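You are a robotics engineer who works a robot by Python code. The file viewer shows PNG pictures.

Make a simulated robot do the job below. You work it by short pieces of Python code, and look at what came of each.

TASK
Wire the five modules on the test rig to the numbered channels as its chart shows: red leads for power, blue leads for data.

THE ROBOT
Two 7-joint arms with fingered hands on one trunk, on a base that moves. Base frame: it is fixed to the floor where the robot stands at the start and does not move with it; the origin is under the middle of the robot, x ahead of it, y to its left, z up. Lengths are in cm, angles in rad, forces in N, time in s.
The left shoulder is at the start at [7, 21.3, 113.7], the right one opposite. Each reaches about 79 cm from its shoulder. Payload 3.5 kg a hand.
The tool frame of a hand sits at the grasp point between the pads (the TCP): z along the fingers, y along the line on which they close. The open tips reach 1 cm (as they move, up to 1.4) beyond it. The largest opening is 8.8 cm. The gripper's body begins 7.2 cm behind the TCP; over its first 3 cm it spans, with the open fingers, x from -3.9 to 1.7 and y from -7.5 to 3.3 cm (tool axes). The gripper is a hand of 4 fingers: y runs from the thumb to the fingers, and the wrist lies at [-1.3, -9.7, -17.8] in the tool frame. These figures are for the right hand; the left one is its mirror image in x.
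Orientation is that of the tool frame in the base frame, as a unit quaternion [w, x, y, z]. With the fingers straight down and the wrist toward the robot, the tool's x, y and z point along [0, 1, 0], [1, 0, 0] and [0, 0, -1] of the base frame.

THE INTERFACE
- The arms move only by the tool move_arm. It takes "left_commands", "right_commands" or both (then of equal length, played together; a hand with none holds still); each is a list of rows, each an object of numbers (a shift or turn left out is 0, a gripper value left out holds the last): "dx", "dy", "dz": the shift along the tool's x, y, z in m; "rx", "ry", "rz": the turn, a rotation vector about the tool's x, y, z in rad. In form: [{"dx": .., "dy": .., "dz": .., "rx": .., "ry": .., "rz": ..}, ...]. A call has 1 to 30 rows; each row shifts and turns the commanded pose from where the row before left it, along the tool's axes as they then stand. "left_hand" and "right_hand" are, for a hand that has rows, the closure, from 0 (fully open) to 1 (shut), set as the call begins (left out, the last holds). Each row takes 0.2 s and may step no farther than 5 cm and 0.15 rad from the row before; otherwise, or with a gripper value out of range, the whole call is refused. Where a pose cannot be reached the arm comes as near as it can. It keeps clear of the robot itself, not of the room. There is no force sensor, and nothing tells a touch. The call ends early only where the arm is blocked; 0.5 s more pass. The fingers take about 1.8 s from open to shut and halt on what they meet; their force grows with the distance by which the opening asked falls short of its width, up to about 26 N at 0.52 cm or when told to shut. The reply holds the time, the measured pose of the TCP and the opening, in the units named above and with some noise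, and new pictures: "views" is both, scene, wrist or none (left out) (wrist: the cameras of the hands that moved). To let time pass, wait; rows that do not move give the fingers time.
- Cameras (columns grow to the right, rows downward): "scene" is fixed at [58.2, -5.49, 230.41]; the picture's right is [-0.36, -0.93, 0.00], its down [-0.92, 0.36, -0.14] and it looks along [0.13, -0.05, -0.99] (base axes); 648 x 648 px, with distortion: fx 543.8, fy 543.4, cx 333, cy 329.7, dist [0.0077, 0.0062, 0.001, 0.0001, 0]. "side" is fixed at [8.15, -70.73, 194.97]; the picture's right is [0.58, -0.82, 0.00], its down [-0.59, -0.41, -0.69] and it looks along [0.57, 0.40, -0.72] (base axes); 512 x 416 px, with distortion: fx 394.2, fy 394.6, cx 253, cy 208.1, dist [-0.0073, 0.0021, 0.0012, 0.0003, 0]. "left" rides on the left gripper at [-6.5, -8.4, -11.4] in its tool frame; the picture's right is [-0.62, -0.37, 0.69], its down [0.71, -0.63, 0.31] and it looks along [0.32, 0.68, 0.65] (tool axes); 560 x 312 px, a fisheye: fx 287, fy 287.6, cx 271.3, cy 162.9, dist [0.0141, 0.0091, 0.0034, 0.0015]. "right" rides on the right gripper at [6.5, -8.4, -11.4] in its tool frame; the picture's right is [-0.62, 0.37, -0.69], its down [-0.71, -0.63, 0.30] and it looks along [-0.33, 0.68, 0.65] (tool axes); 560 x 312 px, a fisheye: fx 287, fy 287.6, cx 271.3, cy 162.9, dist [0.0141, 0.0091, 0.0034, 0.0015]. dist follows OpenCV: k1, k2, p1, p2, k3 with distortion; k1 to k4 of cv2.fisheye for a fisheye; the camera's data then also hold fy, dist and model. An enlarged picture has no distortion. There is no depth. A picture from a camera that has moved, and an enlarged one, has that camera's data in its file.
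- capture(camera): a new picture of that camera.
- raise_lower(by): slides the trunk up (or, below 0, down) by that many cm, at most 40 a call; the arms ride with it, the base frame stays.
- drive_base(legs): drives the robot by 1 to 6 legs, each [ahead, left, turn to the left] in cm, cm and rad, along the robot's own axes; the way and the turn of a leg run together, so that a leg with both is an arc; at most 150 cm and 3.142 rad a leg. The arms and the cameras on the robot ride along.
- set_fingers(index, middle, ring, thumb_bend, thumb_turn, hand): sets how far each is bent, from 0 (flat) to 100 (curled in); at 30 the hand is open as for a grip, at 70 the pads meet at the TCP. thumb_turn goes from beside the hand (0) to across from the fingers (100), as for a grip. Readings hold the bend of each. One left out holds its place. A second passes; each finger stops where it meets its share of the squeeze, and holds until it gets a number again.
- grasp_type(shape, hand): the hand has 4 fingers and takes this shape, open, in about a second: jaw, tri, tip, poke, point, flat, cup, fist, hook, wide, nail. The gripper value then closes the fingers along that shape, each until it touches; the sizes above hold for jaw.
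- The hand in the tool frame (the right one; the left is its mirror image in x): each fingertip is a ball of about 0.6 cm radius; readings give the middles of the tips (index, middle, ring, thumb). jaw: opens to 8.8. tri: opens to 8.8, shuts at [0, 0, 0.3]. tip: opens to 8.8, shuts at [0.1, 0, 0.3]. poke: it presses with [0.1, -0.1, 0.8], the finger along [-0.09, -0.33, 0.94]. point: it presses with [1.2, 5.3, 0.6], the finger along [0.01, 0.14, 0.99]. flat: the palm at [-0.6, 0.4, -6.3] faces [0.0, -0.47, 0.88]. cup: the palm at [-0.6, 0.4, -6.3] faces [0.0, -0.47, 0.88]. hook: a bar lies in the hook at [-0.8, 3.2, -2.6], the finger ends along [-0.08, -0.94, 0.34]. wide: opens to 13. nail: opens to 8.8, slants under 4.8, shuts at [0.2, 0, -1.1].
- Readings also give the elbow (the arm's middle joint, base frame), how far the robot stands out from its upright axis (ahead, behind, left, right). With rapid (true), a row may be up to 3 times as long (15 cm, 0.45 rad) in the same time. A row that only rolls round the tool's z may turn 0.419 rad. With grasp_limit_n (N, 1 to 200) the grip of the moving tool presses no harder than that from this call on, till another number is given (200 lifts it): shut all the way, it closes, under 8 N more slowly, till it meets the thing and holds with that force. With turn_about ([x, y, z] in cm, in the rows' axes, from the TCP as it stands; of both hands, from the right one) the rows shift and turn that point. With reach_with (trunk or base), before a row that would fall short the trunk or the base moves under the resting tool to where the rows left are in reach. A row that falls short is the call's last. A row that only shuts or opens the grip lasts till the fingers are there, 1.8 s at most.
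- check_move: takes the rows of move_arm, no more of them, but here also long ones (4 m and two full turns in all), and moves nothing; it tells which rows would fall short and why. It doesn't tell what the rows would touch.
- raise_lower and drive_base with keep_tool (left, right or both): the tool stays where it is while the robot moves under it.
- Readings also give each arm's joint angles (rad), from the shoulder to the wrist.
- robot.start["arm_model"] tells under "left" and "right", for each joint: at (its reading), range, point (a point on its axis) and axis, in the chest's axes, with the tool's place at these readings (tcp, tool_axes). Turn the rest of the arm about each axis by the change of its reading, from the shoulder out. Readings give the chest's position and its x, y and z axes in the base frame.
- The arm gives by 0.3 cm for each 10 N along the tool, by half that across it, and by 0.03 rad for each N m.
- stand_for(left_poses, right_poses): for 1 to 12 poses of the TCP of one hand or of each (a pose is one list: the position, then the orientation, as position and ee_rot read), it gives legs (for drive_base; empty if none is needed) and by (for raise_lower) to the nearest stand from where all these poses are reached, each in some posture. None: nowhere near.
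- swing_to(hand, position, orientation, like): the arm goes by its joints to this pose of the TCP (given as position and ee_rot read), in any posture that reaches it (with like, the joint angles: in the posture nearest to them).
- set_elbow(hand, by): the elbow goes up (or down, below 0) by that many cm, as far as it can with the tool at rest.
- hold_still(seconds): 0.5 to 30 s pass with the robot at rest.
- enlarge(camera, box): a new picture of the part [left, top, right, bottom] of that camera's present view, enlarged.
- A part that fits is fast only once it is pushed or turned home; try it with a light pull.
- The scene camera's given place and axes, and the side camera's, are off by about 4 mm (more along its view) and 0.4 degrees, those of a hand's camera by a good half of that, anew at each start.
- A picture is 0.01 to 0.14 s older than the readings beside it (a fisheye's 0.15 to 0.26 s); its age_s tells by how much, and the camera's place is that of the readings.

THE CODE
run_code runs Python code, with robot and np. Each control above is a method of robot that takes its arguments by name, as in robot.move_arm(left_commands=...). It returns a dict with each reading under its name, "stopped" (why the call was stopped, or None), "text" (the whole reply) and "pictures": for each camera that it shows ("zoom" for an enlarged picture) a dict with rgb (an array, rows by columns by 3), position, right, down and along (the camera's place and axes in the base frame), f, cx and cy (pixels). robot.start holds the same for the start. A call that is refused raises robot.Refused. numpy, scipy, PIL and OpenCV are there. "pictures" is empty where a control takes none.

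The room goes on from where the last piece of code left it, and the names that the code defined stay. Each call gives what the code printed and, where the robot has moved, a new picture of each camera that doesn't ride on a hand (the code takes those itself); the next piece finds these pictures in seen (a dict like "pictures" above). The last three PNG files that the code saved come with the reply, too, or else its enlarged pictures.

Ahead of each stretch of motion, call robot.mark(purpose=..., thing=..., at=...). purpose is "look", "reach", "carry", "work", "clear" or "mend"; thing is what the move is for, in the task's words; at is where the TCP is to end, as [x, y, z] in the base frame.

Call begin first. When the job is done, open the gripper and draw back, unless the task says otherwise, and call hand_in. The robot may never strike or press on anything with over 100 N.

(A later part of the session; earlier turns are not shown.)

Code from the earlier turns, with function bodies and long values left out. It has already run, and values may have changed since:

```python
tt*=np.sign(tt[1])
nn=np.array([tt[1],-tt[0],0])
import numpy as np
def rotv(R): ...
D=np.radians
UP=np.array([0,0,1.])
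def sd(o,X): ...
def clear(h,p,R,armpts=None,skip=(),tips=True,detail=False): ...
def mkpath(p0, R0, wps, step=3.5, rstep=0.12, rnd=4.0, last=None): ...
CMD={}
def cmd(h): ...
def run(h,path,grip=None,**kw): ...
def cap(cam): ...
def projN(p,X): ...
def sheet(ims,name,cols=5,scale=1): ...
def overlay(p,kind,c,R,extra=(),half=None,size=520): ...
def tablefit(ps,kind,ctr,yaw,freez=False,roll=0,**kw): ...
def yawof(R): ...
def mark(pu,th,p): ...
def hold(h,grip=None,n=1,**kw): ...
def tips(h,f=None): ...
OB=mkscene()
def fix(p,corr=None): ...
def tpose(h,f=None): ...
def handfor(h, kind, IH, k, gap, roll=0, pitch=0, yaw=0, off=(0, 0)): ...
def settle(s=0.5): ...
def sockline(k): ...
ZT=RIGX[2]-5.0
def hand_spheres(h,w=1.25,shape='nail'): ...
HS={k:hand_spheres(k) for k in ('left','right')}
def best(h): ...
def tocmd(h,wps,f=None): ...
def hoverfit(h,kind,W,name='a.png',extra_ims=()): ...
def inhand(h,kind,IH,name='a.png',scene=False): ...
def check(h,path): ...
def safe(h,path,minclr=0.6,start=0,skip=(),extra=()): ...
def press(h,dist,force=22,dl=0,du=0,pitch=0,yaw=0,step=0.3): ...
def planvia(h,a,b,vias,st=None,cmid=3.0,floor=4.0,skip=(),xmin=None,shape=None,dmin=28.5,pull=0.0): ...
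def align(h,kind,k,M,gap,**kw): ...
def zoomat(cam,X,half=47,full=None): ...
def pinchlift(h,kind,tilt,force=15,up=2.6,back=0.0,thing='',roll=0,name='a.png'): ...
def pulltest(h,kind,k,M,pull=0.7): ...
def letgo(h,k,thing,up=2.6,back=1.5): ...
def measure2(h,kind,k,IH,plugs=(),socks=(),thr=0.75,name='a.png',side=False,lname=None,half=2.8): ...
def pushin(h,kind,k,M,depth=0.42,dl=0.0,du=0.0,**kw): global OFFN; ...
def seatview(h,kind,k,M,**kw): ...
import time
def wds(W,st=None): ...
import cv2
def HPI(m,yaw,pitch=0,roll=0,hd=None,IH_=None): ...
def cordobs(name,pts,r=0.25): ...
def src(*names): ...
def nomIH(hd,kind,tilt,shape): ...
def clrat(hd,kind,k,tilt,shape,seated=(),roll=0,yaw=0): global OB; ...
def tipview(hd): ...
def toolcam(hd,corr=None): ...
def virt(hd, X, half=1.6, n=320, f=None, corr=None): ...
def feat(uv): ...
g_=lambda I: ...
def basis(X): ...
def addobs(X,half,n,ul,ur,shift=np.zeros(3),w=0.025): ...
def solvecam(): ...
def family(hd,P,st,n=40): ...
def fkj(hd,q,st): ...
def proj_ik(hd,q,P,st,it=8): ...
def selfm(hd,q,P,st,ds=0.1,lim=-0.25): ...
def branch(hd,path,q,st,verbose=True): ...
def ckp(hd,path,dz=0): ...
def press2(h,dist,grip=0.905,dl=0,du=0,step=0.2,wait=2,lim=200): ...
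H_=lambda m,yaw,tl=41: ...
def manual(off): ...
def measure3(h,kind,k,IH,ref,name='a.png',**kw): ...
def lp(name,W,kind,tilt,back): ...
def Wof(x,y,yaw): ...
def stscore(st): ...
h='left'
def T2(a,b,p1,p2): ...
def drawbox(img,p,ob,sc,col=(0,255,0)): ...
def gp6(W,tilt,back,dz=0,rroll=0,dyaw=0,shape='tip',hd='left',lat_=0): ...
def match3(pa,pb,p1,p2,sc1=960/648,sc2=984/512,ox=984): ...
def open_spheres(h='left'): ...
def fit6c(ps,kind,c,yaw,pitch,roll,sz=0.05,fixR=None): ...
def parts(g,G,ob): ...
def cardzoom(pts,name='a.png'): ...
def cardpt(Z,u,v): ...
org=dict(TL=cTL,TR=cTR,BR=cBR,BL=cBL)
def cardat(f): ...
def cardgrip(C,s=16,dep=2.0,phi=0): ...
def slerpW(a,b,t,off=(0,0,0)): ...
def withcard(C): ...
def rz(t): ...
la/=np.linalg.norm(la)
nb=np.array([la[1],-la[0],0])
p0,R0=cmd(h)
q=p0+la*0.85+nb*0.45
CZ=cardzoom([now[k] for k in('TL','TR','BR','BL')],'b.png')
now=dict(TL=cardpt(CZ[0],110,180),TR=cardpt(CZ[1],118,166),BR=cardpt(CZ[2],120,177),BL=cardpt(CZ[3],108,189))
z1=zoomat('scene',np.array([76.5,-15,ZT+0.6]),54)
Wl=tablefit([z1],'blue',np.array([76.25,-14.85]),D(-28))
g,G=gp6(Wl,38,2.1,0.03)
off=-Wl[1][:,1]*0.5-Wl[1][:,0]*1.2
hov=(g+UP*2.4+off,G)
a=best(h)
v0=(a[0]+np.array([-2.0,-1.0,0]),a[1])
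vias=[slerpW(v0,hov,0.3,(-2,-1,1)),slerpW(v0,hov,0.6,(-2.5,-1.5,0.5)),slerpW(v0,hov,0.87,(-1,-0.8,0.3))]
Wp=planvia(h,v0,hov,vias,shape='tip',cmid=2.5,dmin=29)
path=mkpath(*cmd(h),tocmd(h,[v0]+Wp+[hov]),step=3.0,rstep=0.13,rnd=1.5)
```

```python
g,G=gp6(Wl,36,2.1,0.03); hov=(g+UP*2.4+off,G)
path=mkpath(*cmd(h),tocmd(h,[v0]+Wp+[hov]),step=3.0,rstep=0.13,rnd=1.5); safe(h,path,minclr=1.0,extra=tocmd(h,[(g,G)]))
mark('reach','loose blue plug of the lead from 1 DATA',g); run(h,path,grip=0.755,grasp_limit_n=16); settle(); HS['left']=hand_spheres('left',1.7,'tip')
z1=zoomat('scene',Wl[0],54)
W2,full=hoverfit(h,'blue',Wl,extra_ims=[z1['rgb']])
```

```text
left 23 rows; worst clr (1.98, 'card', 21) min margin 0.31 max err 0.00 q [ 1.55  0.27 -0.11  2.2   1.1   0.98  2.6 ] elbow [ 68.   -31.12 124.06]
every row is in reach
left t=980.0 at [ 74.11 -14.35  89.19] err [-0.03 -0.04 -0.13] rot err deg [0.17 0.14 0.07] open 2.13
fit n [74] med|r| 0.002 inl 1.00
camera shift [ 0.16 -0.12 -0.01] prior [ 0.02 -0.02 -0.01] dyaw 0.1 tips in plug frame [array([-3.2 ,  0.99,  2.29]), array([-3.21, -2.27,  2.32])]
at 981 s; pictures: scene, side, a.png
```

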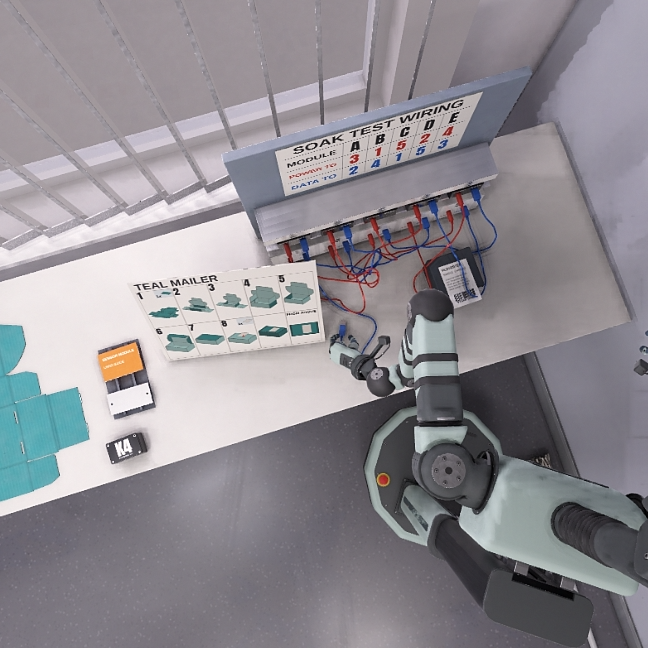

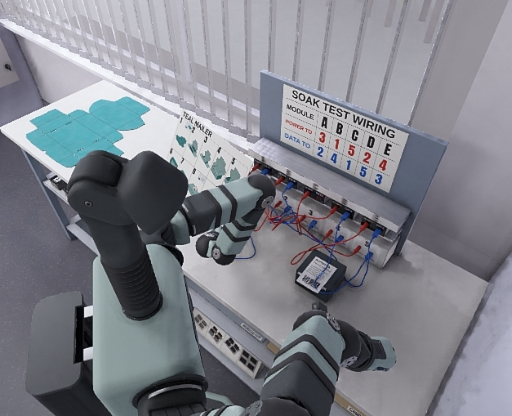

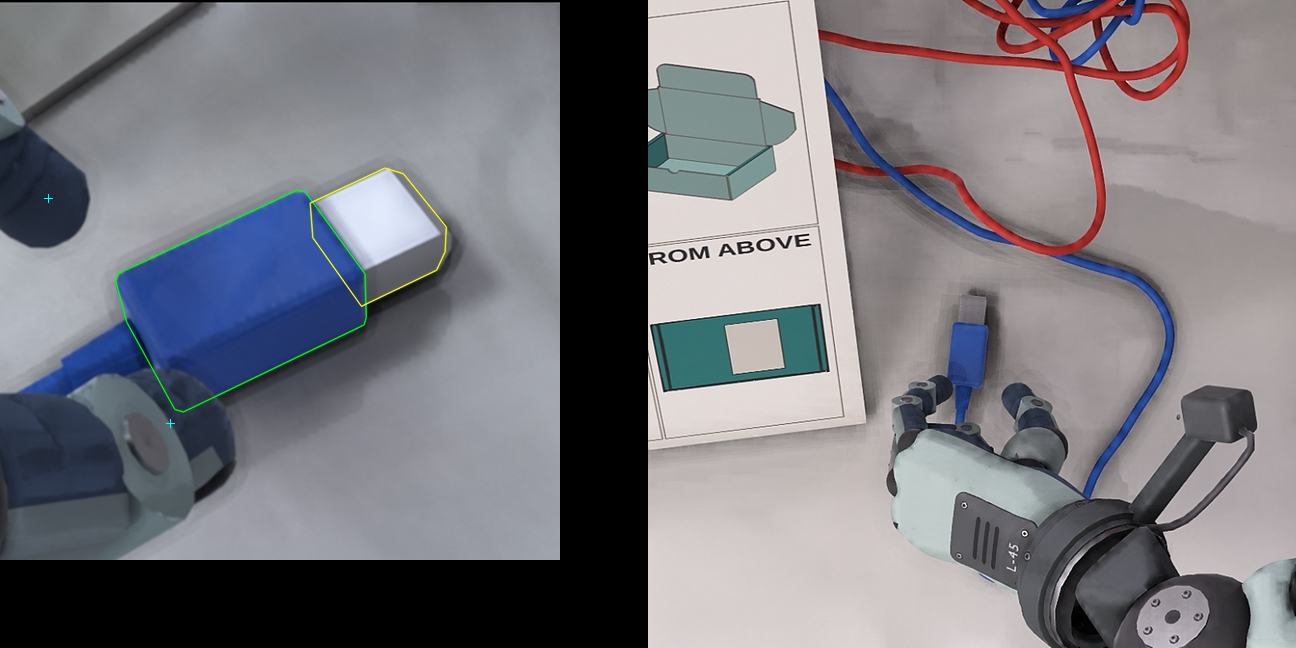

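```python
g,G=gp6(W2,36,2.1,0.04,lat_=-0.04); print({k:v for k,v in clear(h,g,G,detail=True).items() if v<2})
wps=tocmd(h,[(g+UP*1.45-W2[1][:,0]*0.6,G),(g,G)],full); path=mkpath(*cmd(h),wps[:1],step=0.8)+mkpath(*wps[0],wps[1:],step=0.6)
t=check(h,path); print(t); assert 'every row' in t
run(h,path); settle()
f4=cap(h); f4['dx']=full['dx']; pz=zoomat(h,W2[0]-W2[1][:,0]*0.8,58,f4); pz['dx']=f4['dx']
Ww=tablefit([pz],'blue',(W2[0]-W2[1][:,0]*1.36)[:2],yawof(W2[1]),freez=True); ti=tips(h,f4); print([Ww[1].T@(t-Ww[0]) for t in ti],[t[2]-ZT for t in ti])
sheet([overlay(pz,'blue',*Ww,size=600,half=3.6,extra=ti),overlay(zoomat('scene',W2[0],54),'blue',*W2,size=600,half=6)],'a.png',2)
```

```text
{'table': -0.0, 'card': 0.4}
every row is in reach
left t=982.2 at [ 75.19 -14.34  87.02] err [-0.15  0.02 -0.06] rot err deg [ 0.44  0.11 -0.18] open 2.14
fit n [74] med|r| 0.004 inl 1.00
blue centre [ 76.29 -14.85  86.8 ] yaw -27.0 pitch 0.8
[array([-2.15,  1.56, -0.01]), array([-2.18, -1.7 ,  0.11])] [np.float64(0.6737385429808427), np.float64(0.7915838114002725)]
at 983 s; pictures: scene, side, a.png
```

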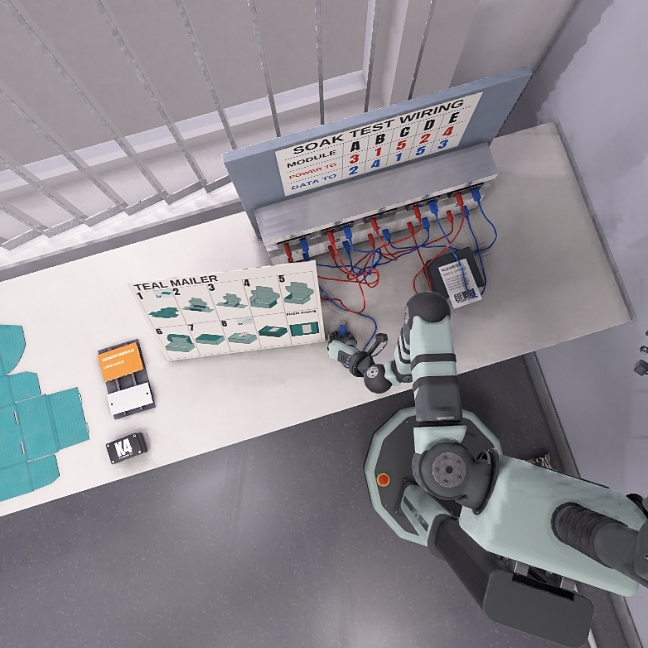

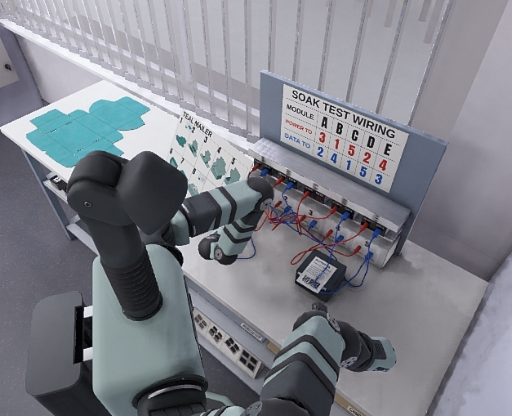

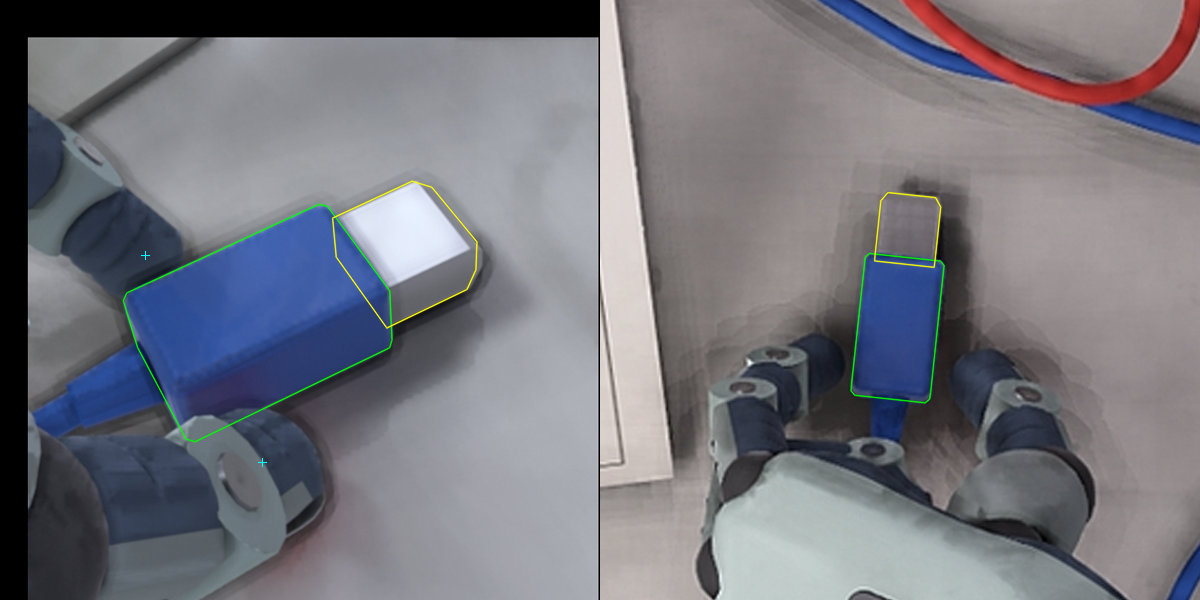

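```python
IH=pinchlift(h,'blue',36,force=16,up=2.5,back=0.5,thing='blue plug for C DATA')
HS['left']=hand_spheres('left',1.3,'tip'); print(IH)
```

```text
open 0.88 tips [-0.02, 1.33, 0.44] [-0.06, -1.38, 0.3] None
left t=984.9 at [ 74.78 -14.16  89.44] err [-0.06  0.16 -0.14] rot err deg [ 0.36  0.24 -0.22] open 1.28
fit n [67] med|r| 0.002 inl 1.00
in hand: pinch at [-2.19  0.04  0.06] tilt 36.6 yaw 0.3 roll -0.0 bias 0.005
(array([-1.77, -0.11,  1.63]), array([[-0.8,  0. , -0.6],
       [ 0. ,  1. , -0. ],
       [ 0.6, -0. , -0.8]]))
at 985 s; pictures: scene, side, a.png
```

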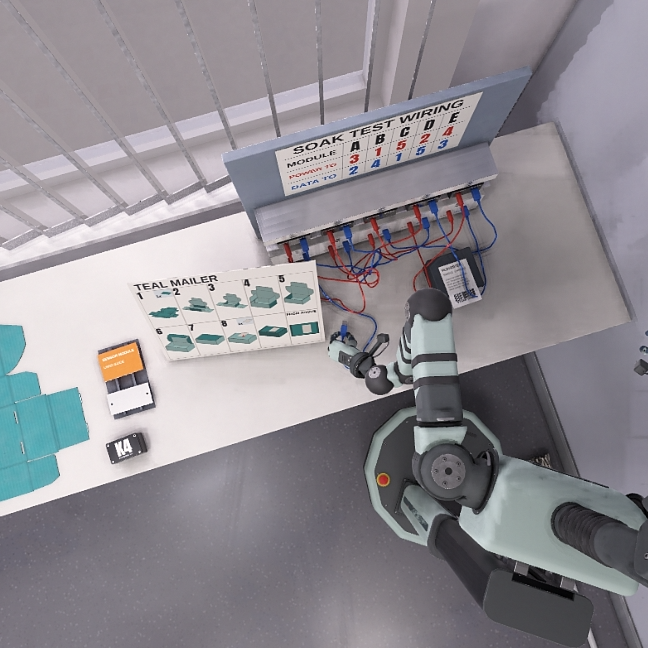

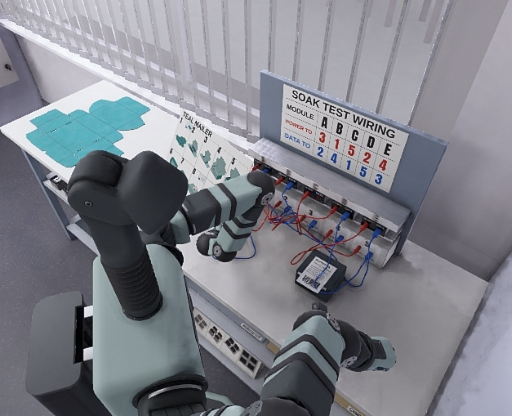

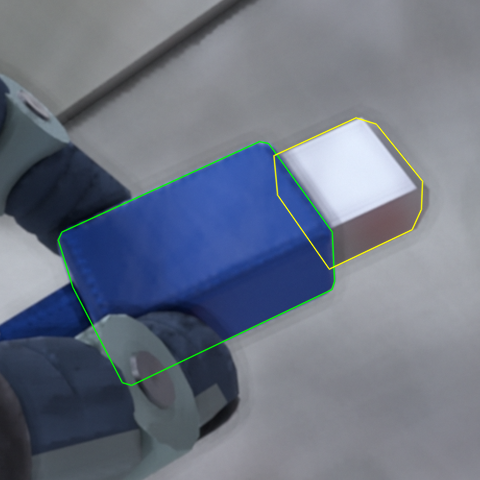

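```python
full=cap(h); pt,Rt=tpose(h,full); print([Rt.T@(t-pt) for t in tips(h,full)])
t=handfor(h,'blue',IH,'Cd',0.9); b=(t[0]-nn*2.0+tt*(-0.4)+UP*0.6,t[1]); a=best(h)
vias=[HPI([75.3,-18,94.5],-32,-6,0),HPI([79,-26.5,100.5],-24,-6,0),HPI([85.5,-33,103.6],-12,0,0)]
Wp=planvia(h,a,b,vias,shape='tip',cmid=3.5,dmin=30)
path=mkpath(*cmd(h),tocmd(h,Wp+[b,t]),step=2.0,rstep=0.11,rnd=2.5); print(len(path),wds(path))
print([min(clear(h,*p_,detail=True).items(),key=lambda t:t[1],default=None) for p_ in path])
tipc=[min((float(sd(o,np.array([p_[0]+p_[1]@(IH[0]+IH[1][:,0]*1.0)]))[0]),k) for k,o in OB.items() if k.startswith(('cord','card','plug'))) for p_ in path]; print([(round(a_,1),k) for a_,k in tipc])
safe(h,path,minclr=0.5,extra=[(path[-1][0]+nn*3.2,path[-1][1])])
```

```text
[array([-0.04,  1.1 ,  0.29]), array([-0.06, -1.25,  0.19])]
plan: len 41 min clr-need -0.1 wrist dist 29.9..45.1
[array([ 75.53, -14.08,  93.99]), array([ 81.28, -22.81, 103.01]), array([ 87.19, -30.88, 103.14])]
20 [31.0, 30.0, 30.0, 30.0, 30.0, 30.0, 31.0, 31.0, 32.0, 33.0, 34.0, 35.0, 37.0, 39.0, 40.0, 42.0, 43.0, 45.0, 46.0, 47.0]
[('card', 2.0), ('card', 2.5), ('cordR4b_3', 2.8), ('cordR4b_3', 2.6), ('cordR4b_3', 3.1), ('cordR4_5', 3.7), ('cordR4_4', 4.3), ('cordR1_1', 4.3), ('cordR1_1', 4.6), ('cordR1_0', 5.2), ('cordR1_3', 4.9), ('cordR1_2', 4.5), ('cordB2_1', 4.2), ('cordB2_1', 3.8), ('cordR3_1', 2.9), ('cordR3_1', 1.9), ('cordR3_0', 1.6), ('cordR3_0', 2.0), ('cordR3_0', 1.5), ('plugCp', 1.2)]
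[(2.3, 'cordR4b_2'), (1.5, 'cordR4b_2'), (1.2, 'cordR4b_2'), (1.9, 'cordR4b_2'), (3.1, 'cordR4b_2'), (3.2, 'cordR1_0'), (2.3, 'cordR1_0'), (2.8, 'cordR1_1'), (3.7, 'cordR4_2'), (4.4, 'cordR4_2'), (3.9, 'cordB2_1'), (3.2, 'cordB2_1'), (3.4, 'cordR3_1'), (1.7, 'cordR3_1'), (1.0, 'cordR3_0'), (1.6, 'cordR3_0'), (2.8, 'plugCp'), (3.8, 'plugCp'), (3.7, 'plugCp'), (3.6, 'plugCp')]
left 20 rows; worst clr (1.75, 'cordR3_0', 19) min margin 0.25 max err 0.00 q [ 1.99  0.04  0.05  1.4   0.99 -0.27  1.93] elbow [ 63.42 -36.5  137.07]
every row is in reach
at 985 s; pictures: scene, side
```

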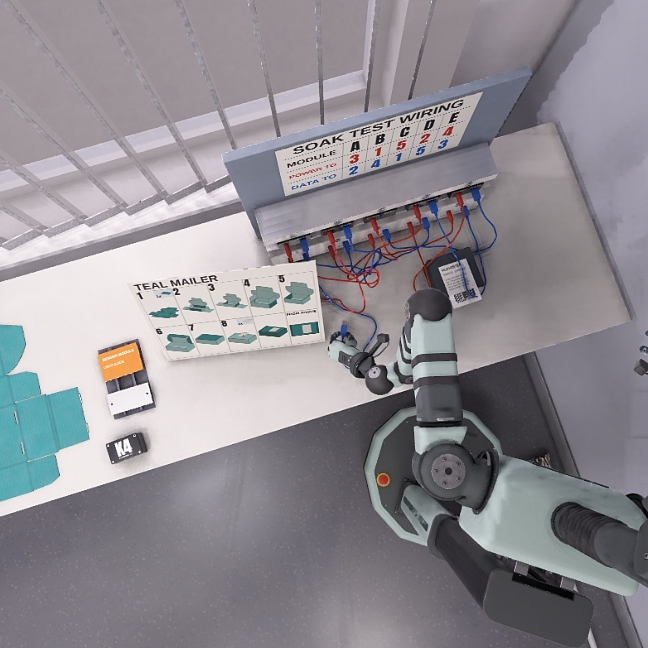

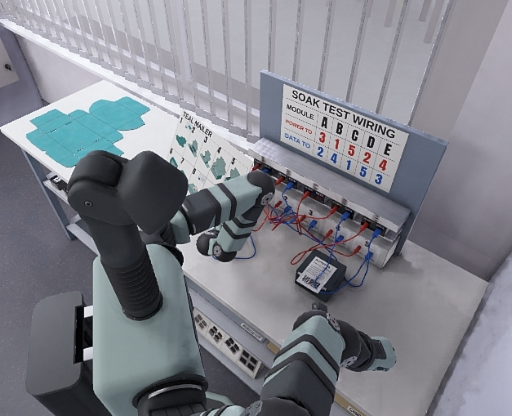

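```python
Wq=[(Wp[0][0]+np.array([-0.3,-0.4,0.3]),Wp[0][1]),(Wp[1][0]+np.array([-0.8,-1.2,-0.3]),Wp[1][1]),(Wp[2][0]+np.array([-1.2,-2.4,0.5]),Wp[2][1])]
path=mkpath(*cmd(h),tocmd(h,Wq+[b,t]),step=1.8,rstep=0.11,rnd=2.5); print(len(path),wds(path))
safe(h,path,minclr=0.5,extra=[(path[-1][0]+nn*3.2,path[-1][1])]); assert min(wds(path))>=28
mark('carry','blue plug for C DATA',t[0]); run(h,path); settle()
IH=inhand(h,'blue',IH,name=None)[0]
KM=dict(plugs=['Bd','Cp'],socks=['Cd'],thr=0.75)
M=measure2(h,'blue','Cd',IH,name=None,**KM)
sheet([overlay(p,'blue',*W_,extra=[sockline('Cd')],size=500,half=2.8) for W_ in (M['W'],M['Wb']) for p in (M['pz'],M['scene'])],'a.png',4)
sheet([zoomat('scene',np.array([84,-24,92]),70)['rgb'],zoomat('side',np.array([84,-24,92]),60)['rgb']],'b.png',2)
```

```text
22 [31.0, 30.0, 30.0, 29.0, 30.0, 30.0, 30.0, 30.0, 31.0, 32.0, 32.0, 34.0, 35.0, 36.0, 38.0, 39.0, 41.0, 42.0, 44.0, 45.0, 46.0, 47.0]
left 22 rows; worst clr (1.75, 'cordR3_0', 21) min margin 0.24 max err 0.00 q [ 1.99  0.04  0.05  1.4   0.99 -0.27  1.93] elbow [ 63.42 -36.5  137.07]
every row is in reach
left t=990.3 at [ 92.01 -34.58 103.03] err [-0.01  0.01 -0.01] rot err deg [ 0.08 -0.19 -0.18] open 1.29
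fit n [67] med|r| 0.006 inl 1.00
in hand: pinch at [-2.24  0.04  0.06] tilt 35.8 yaw 1.6 roll -0.0 bias 0.010
loc2 [('Bd', 63, 0.012), ('Cp', 51, 0.053), ('Cd', array([0.01, 0.01]))] shift [0.02 0.   0.06] rot [0.04 0.02 0.01]
wrist tip vs Cd : depth -0.83 left -0.17 up 0.13 | yaw 1.4 pitch 0.9 roll -0.2 | face gap 2.13
fit n [67, 69] med|r| 0.008 inl 0.97
in hand: pinch at [-2.24  0.01  0.08] tilt 33.7 yaw -0.1 roll 2.5 bias 0.006
both  tip vs Cd : depth -0.83 left -0.26 up 0.26 | yaw -0.4 pitch 3.3 roll -2.7 | face gap 2.13
at 991 s; pictures: scene, side, a.png, b.png
```

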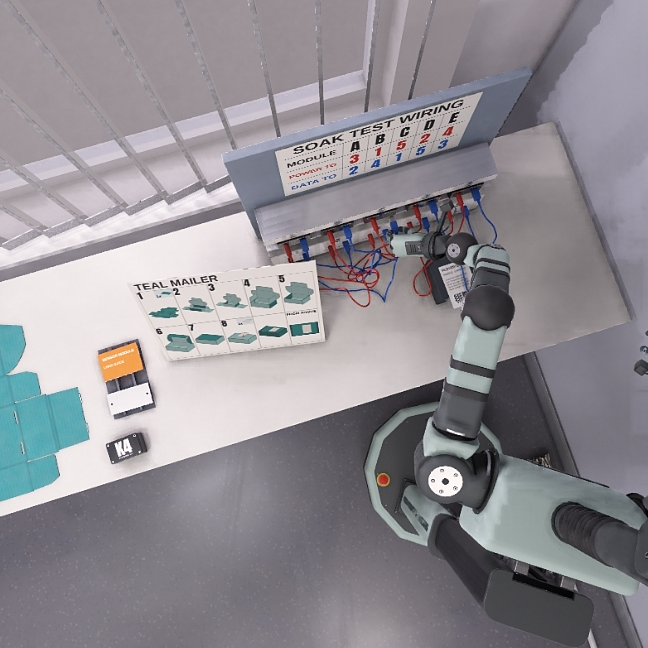

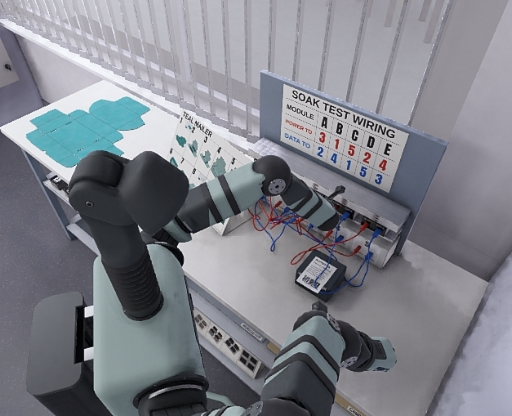

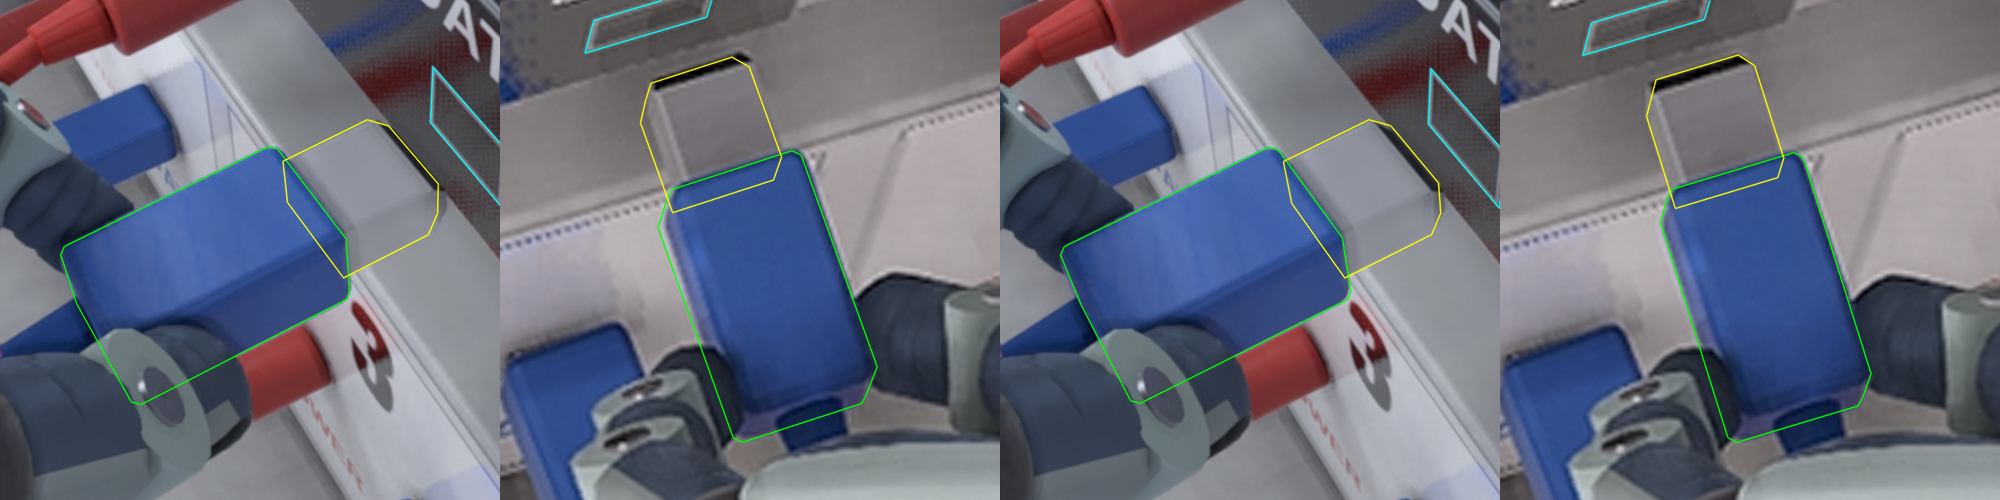

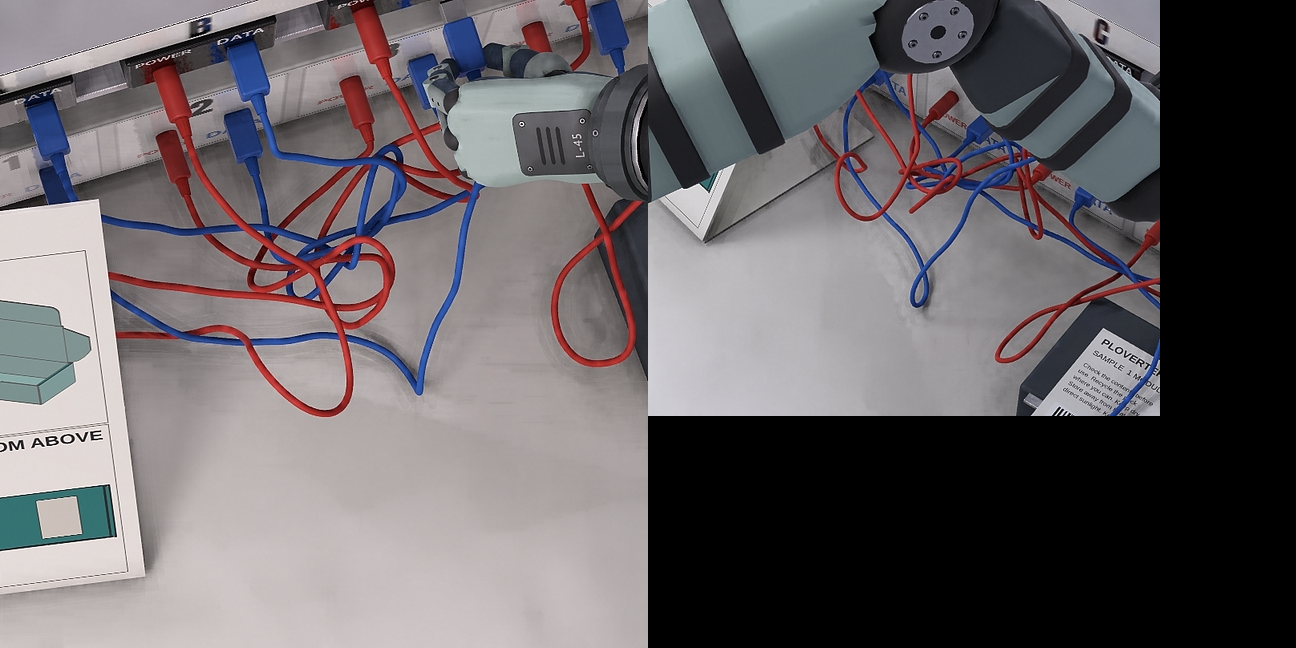

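```python
KM=dict(plugs=['Bd'],socks=['Cd'],thr=0.75)
align(h,'blue','Cd',M,0.25,yaw=-0.7,pitch=-0.8,roll=-1.3)
M=measure2(h,'blue','Cd',M['IHb'],name=None,plugs=['Bd','Cp'],socks=['Cd','Dp'][:1],thr=0.8)
sheet([overlay(p,'blue',*W_,extra=[sockline('Cd')],size=500,half=2.8) for W_ in (M['W'],M['Wb']) for p in (M['pz'],M['scene'])],'a.png',4)
```

```text
seated clr {'rigtop': 2.1, 'mod2': 1.6, 'mod3': 3.3, 'plugDp': 3.2, 'cordR2_0': 3.6, 'cordR2_1': 4.3, 'cordR2_2': 4.7, 'plugCp': 0.6, 'cordR3_0': 1.4, 'cordR3_1': 2.1}
left t=991.4 at [ 92.51 -34.6  102.82] err [-0.12 -0.23 -0.13] rot err deg [-0.11  0.04 -0.2 ] open 1.26
loc2 [('Bd', 63, 0.009), ('Cp', 44, 0.064), ('Cd', array([0.01, 0.01]))] shift [0.01 0.08 0.09] rot [ 0.08 -0.03 -0.01]
wrist tip vs Cd : depth -0.31 left 0.07 up -0.07 | yaw 1.2 pitch -1.4 roll 1.2 | face gap 1.61
fit n [67, 65] med|r| 0.009 inl 0.90
in hand: pinch at [-2.24  0.03  0.04] tilt 33.3 yaw -0.1 roll 2.0 bias -0.001
both  tip vs Cd : depth -0.30 left -0.05 up 0.09 | yaw -0.8 pitch 1.1 roll -0.8 | face gap 1.60
at 992 s; pictures: scene, side, a.png
```

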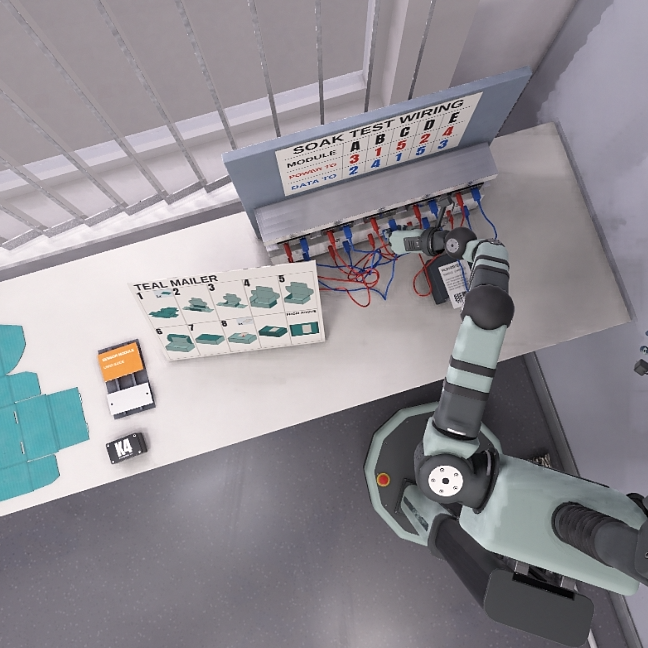

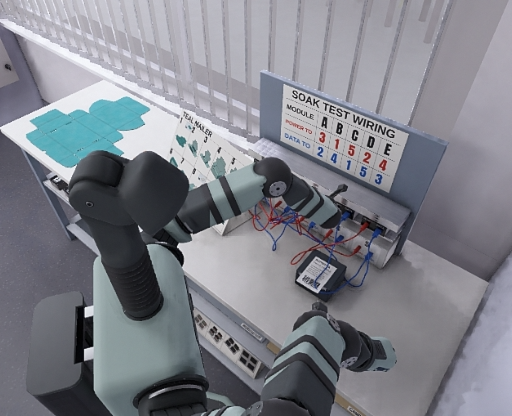

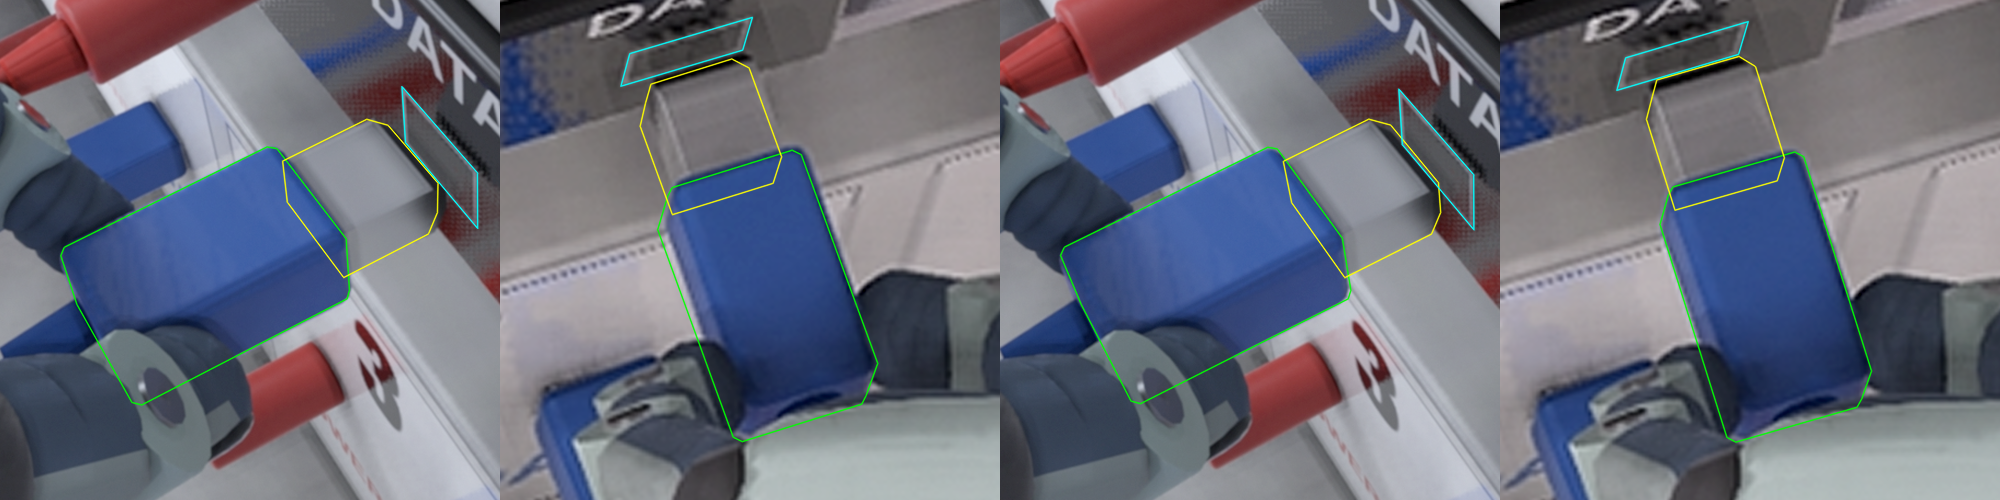

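```python
M['eb']=np.array([-0.30,-0.02,-0.02]); KM=dict(plugs=['Bd','Bp'],socks=[],thr=0.8)
M=pushin(h,'blue','Cd',M,0.6,**KM)
```

```text
left t=993.4 at [ 93.28 -34.37 102.74] err [-0.25  0.05 -0.23] rot err deg [ 0.04  0.14 -0.28] open 1.14
loc2 [('Bd', 63, 0.017), ('Bp', 58, 0.043)] shift [-0.05 -0.05 -0.01] rot [ 0.02 -0.1   0.01]
wrist tip vs Cd : depth 0.38 left 0.16 up -0.10 | yaw -0.3 pitch -2.1 roll 1.2 | face gap 0.92
fit n [66, 60] med|r| 0.007 inl 0.93
in hand: pinch at [-2.13  0.04  0.04] tilt 33.4 yaw -2.1 roll 1.8 bias 0.000
both  tip vs Cd : depth 0.37 left 0.03 up 0.08 | yaw -2.5 pitch 0.6 roll -0.6 | face gap 0.92
load [ 0.11 -0.17  0.  ]
at 994 s; pictures: scene, side, a.png
```

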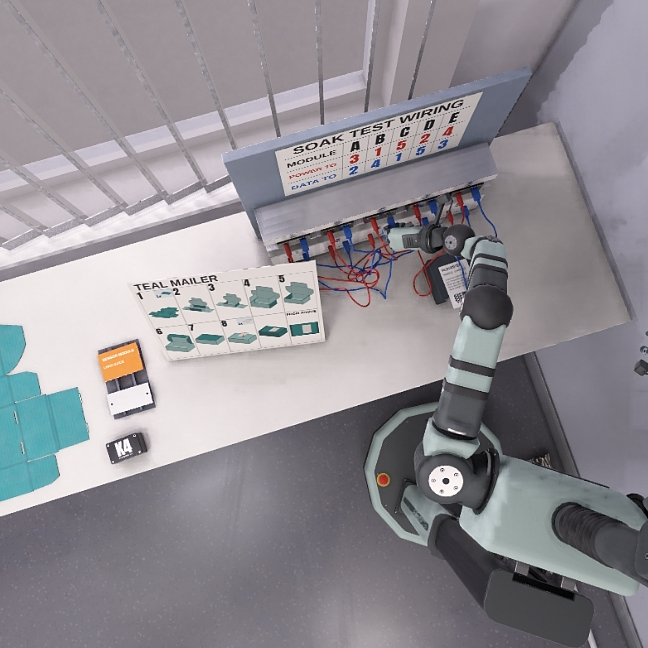

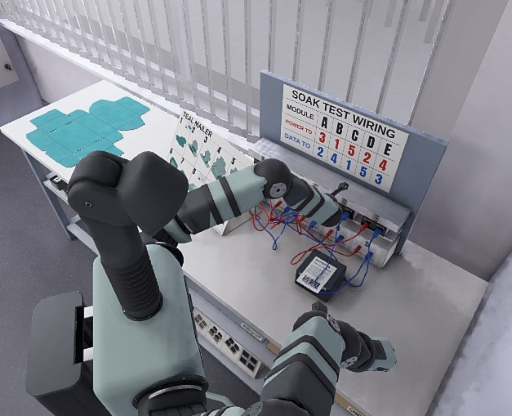

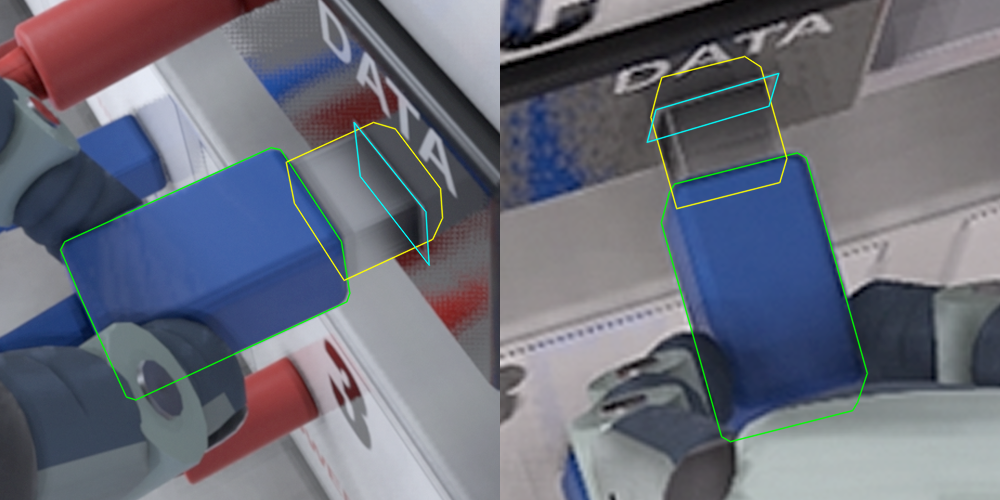

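```python
mark('work','press the blue plug home in C DATA',CMD[h][0]+nn*1.6)
press(h,1.6,force=22,dl=-0.3,du=-0.12); time.sleep(0.4) if 'time' in globals() and hasattr(time,'sleep') else None
M=seatview(h,'blue','Cd',M,**KM)
```

```text
left t=995.9 at [ 94.27 -34.67 102.74] err [-0.83  0.17 -0.11] rot err deg [0.17 0.39 0.12] open 1.06
loc2 [('Bd', 64, 0.014), ('Bp', 61, 0.029)] shift [-0.01 -0.01  0.02] rot [ 0.07 -0.06  0.02]
wrist tip vs Cd : depth 1.28 left 0.03 up -0.04 | yaw 1.0 pitch -0.2 roll 1.4 | face gap 0.02
fit n [63, 54] med|r| 0.009 inl 0.95
in hand: pinch at [-1.95 -0.04  0.08] tilt 32.0 yaw -0.3 roll 1.7 bias 0.004
both  tip vs Cd : depth 1.28 left -0.03 up 0.05 | yaw -0.5 pitch 2.0 roll -0.3 | face gap 0.02
load [ 0.63 -0.2  -0.05]
{'rigtop': 1.8, 'mod2': 1.3, 'mod3': 3.0, 'plugDp': 3.1, 'cordR2_0': 3.5, 'cordR2_1': 4.4, 'cordR2_2': 4.8, 'plugCp': 0.7, 'cordR3_0': 1.6, 'cordR3_1': 2.2}
at 996 s; pictures: scene, side, a.png
```

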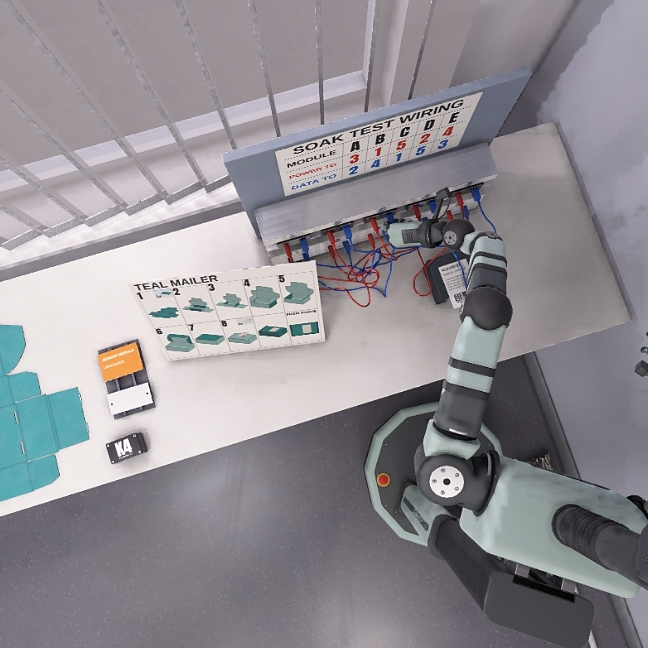

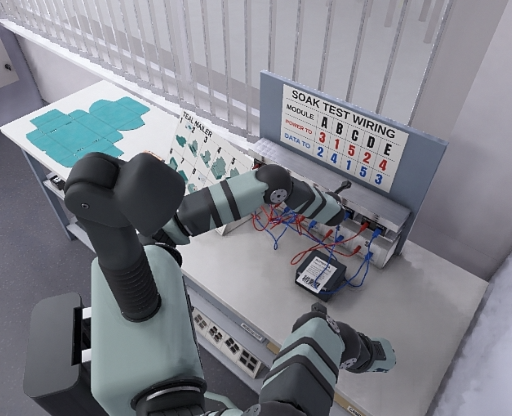

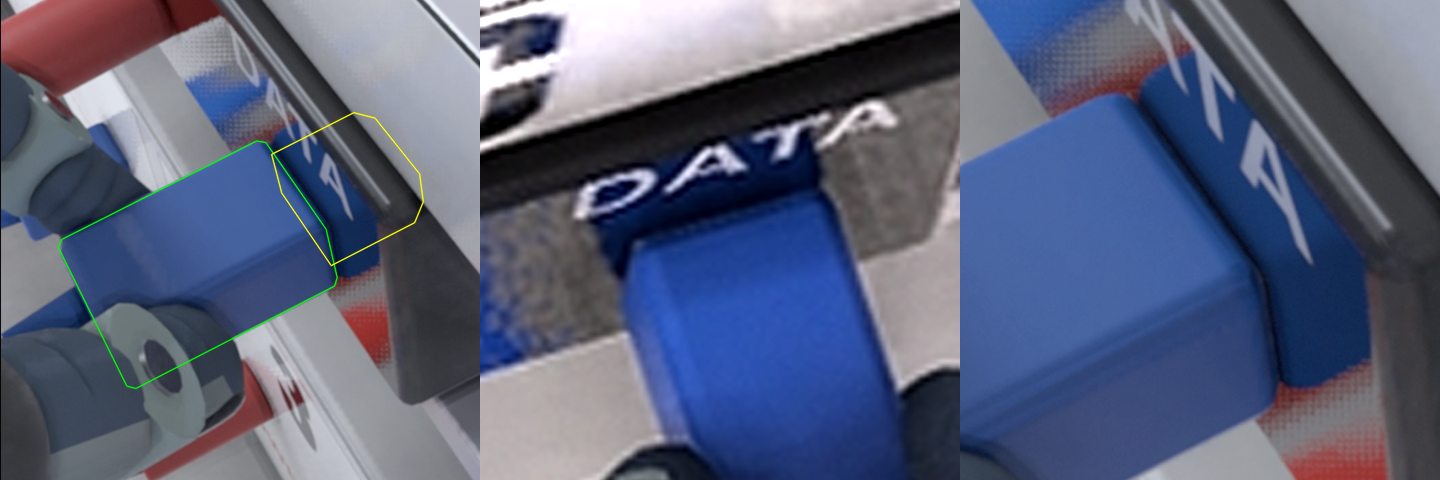

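```python
pulltest(h,'blue','Cd',M,0.7)
```

```text
left t=997.8 at [ 93.75 -34.7  102.74] err [-0.04 -0.12 -0.13] rot err deg [ 0.04 -0.   -0.28] open 1.11
hand moved [-0.61  0.12 -0.07]
at 998 s; pictures: scene, side, a.png
```

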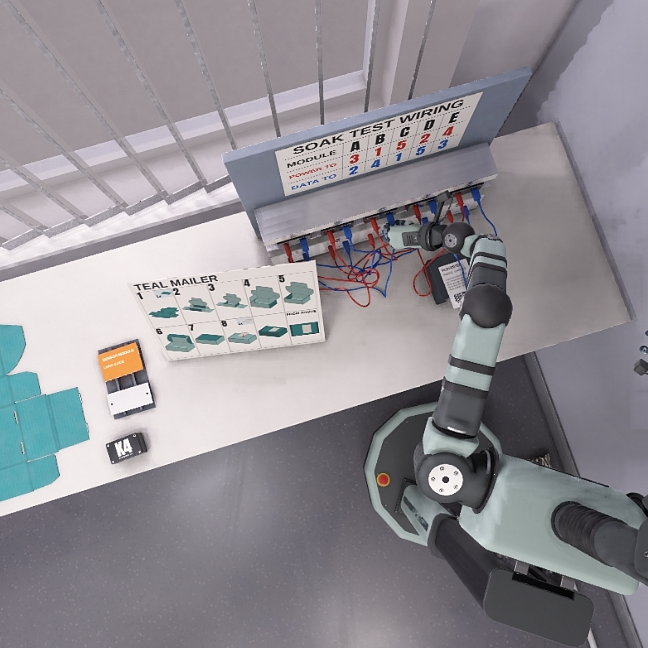

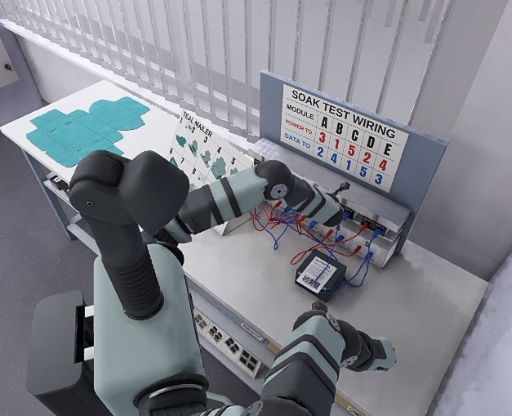

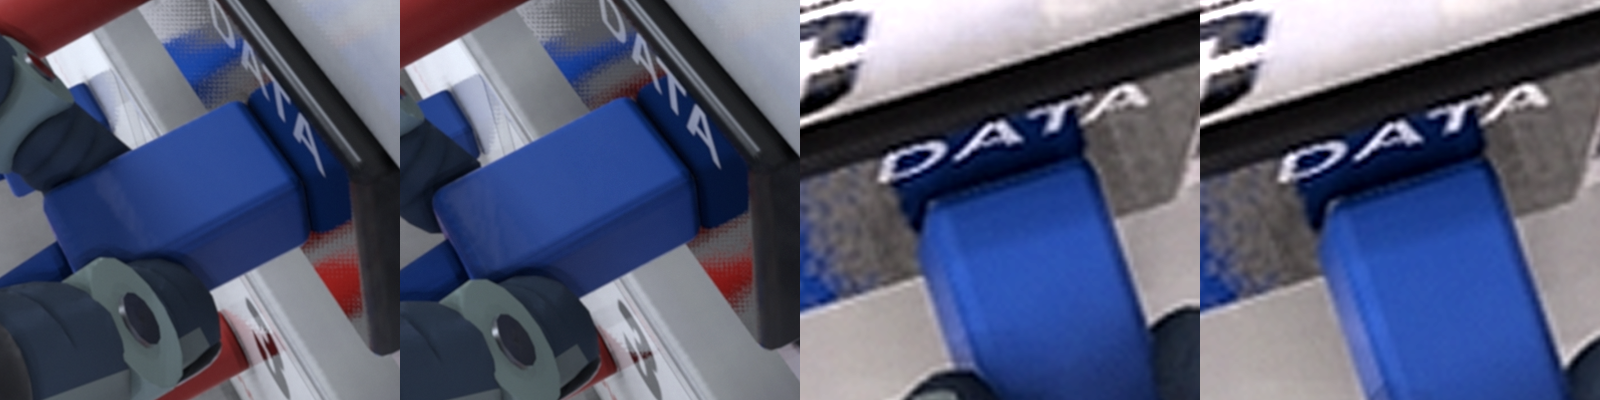

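```python
letgo(h,'Cd','blue plug in C DATA')
def rect(p,z,x0,x1,y0,y1,ppc=20):
    xs=np.arange(x1,x0,-1/ppc); ys=np.arange(y1,y0,-1/ppc); X,Y=np.meshgrid(xs,ys,indexing='ij'); P=np.stack([X,Y,np.full_like(X,z)],-1).reshape(-1,3)
    uv=projN(fix(p),P).reshape(X.shape+(2,)).astype(np.float32); return cv2.remap(p['rgb'],uv[...,0],uv[...,1],cv2.INTER_CUBIC)
st_=robot.start['pictures']; print(st_.keys(), st_['side'].keys())
ims=[]
for cam in('side','scene'):
    p0_=dict(st_[cam]); p0_['cam']=cam; p1_=cap(cam)
    ims+=[rect(p0_,93.45,66,92,-58,-36),rect(p1_,93.45,66,92,-58,-36)]
sheet(ims,'a.png',4)
```

```text
open 2.26 tips [0.03, 1.71, 0.28] [0.01, -1.77, 0.37] None
left t=1001.0 at [ 92.17 -34.42 105.31] err [-0.12  0.04 -0.16] rot err deg [ 0.04  0.14 -0.28] open 2.24
dict_keys(['scene', 'right', 'left', 'side']) dict_keys(['position', 'right', 'down', 'along', 'f', 'cx', 'cy', 'fy', 'dist', 'model', 'age_s', 'rgb'])
at 1002 s; pictures: scene, side, a.png
```

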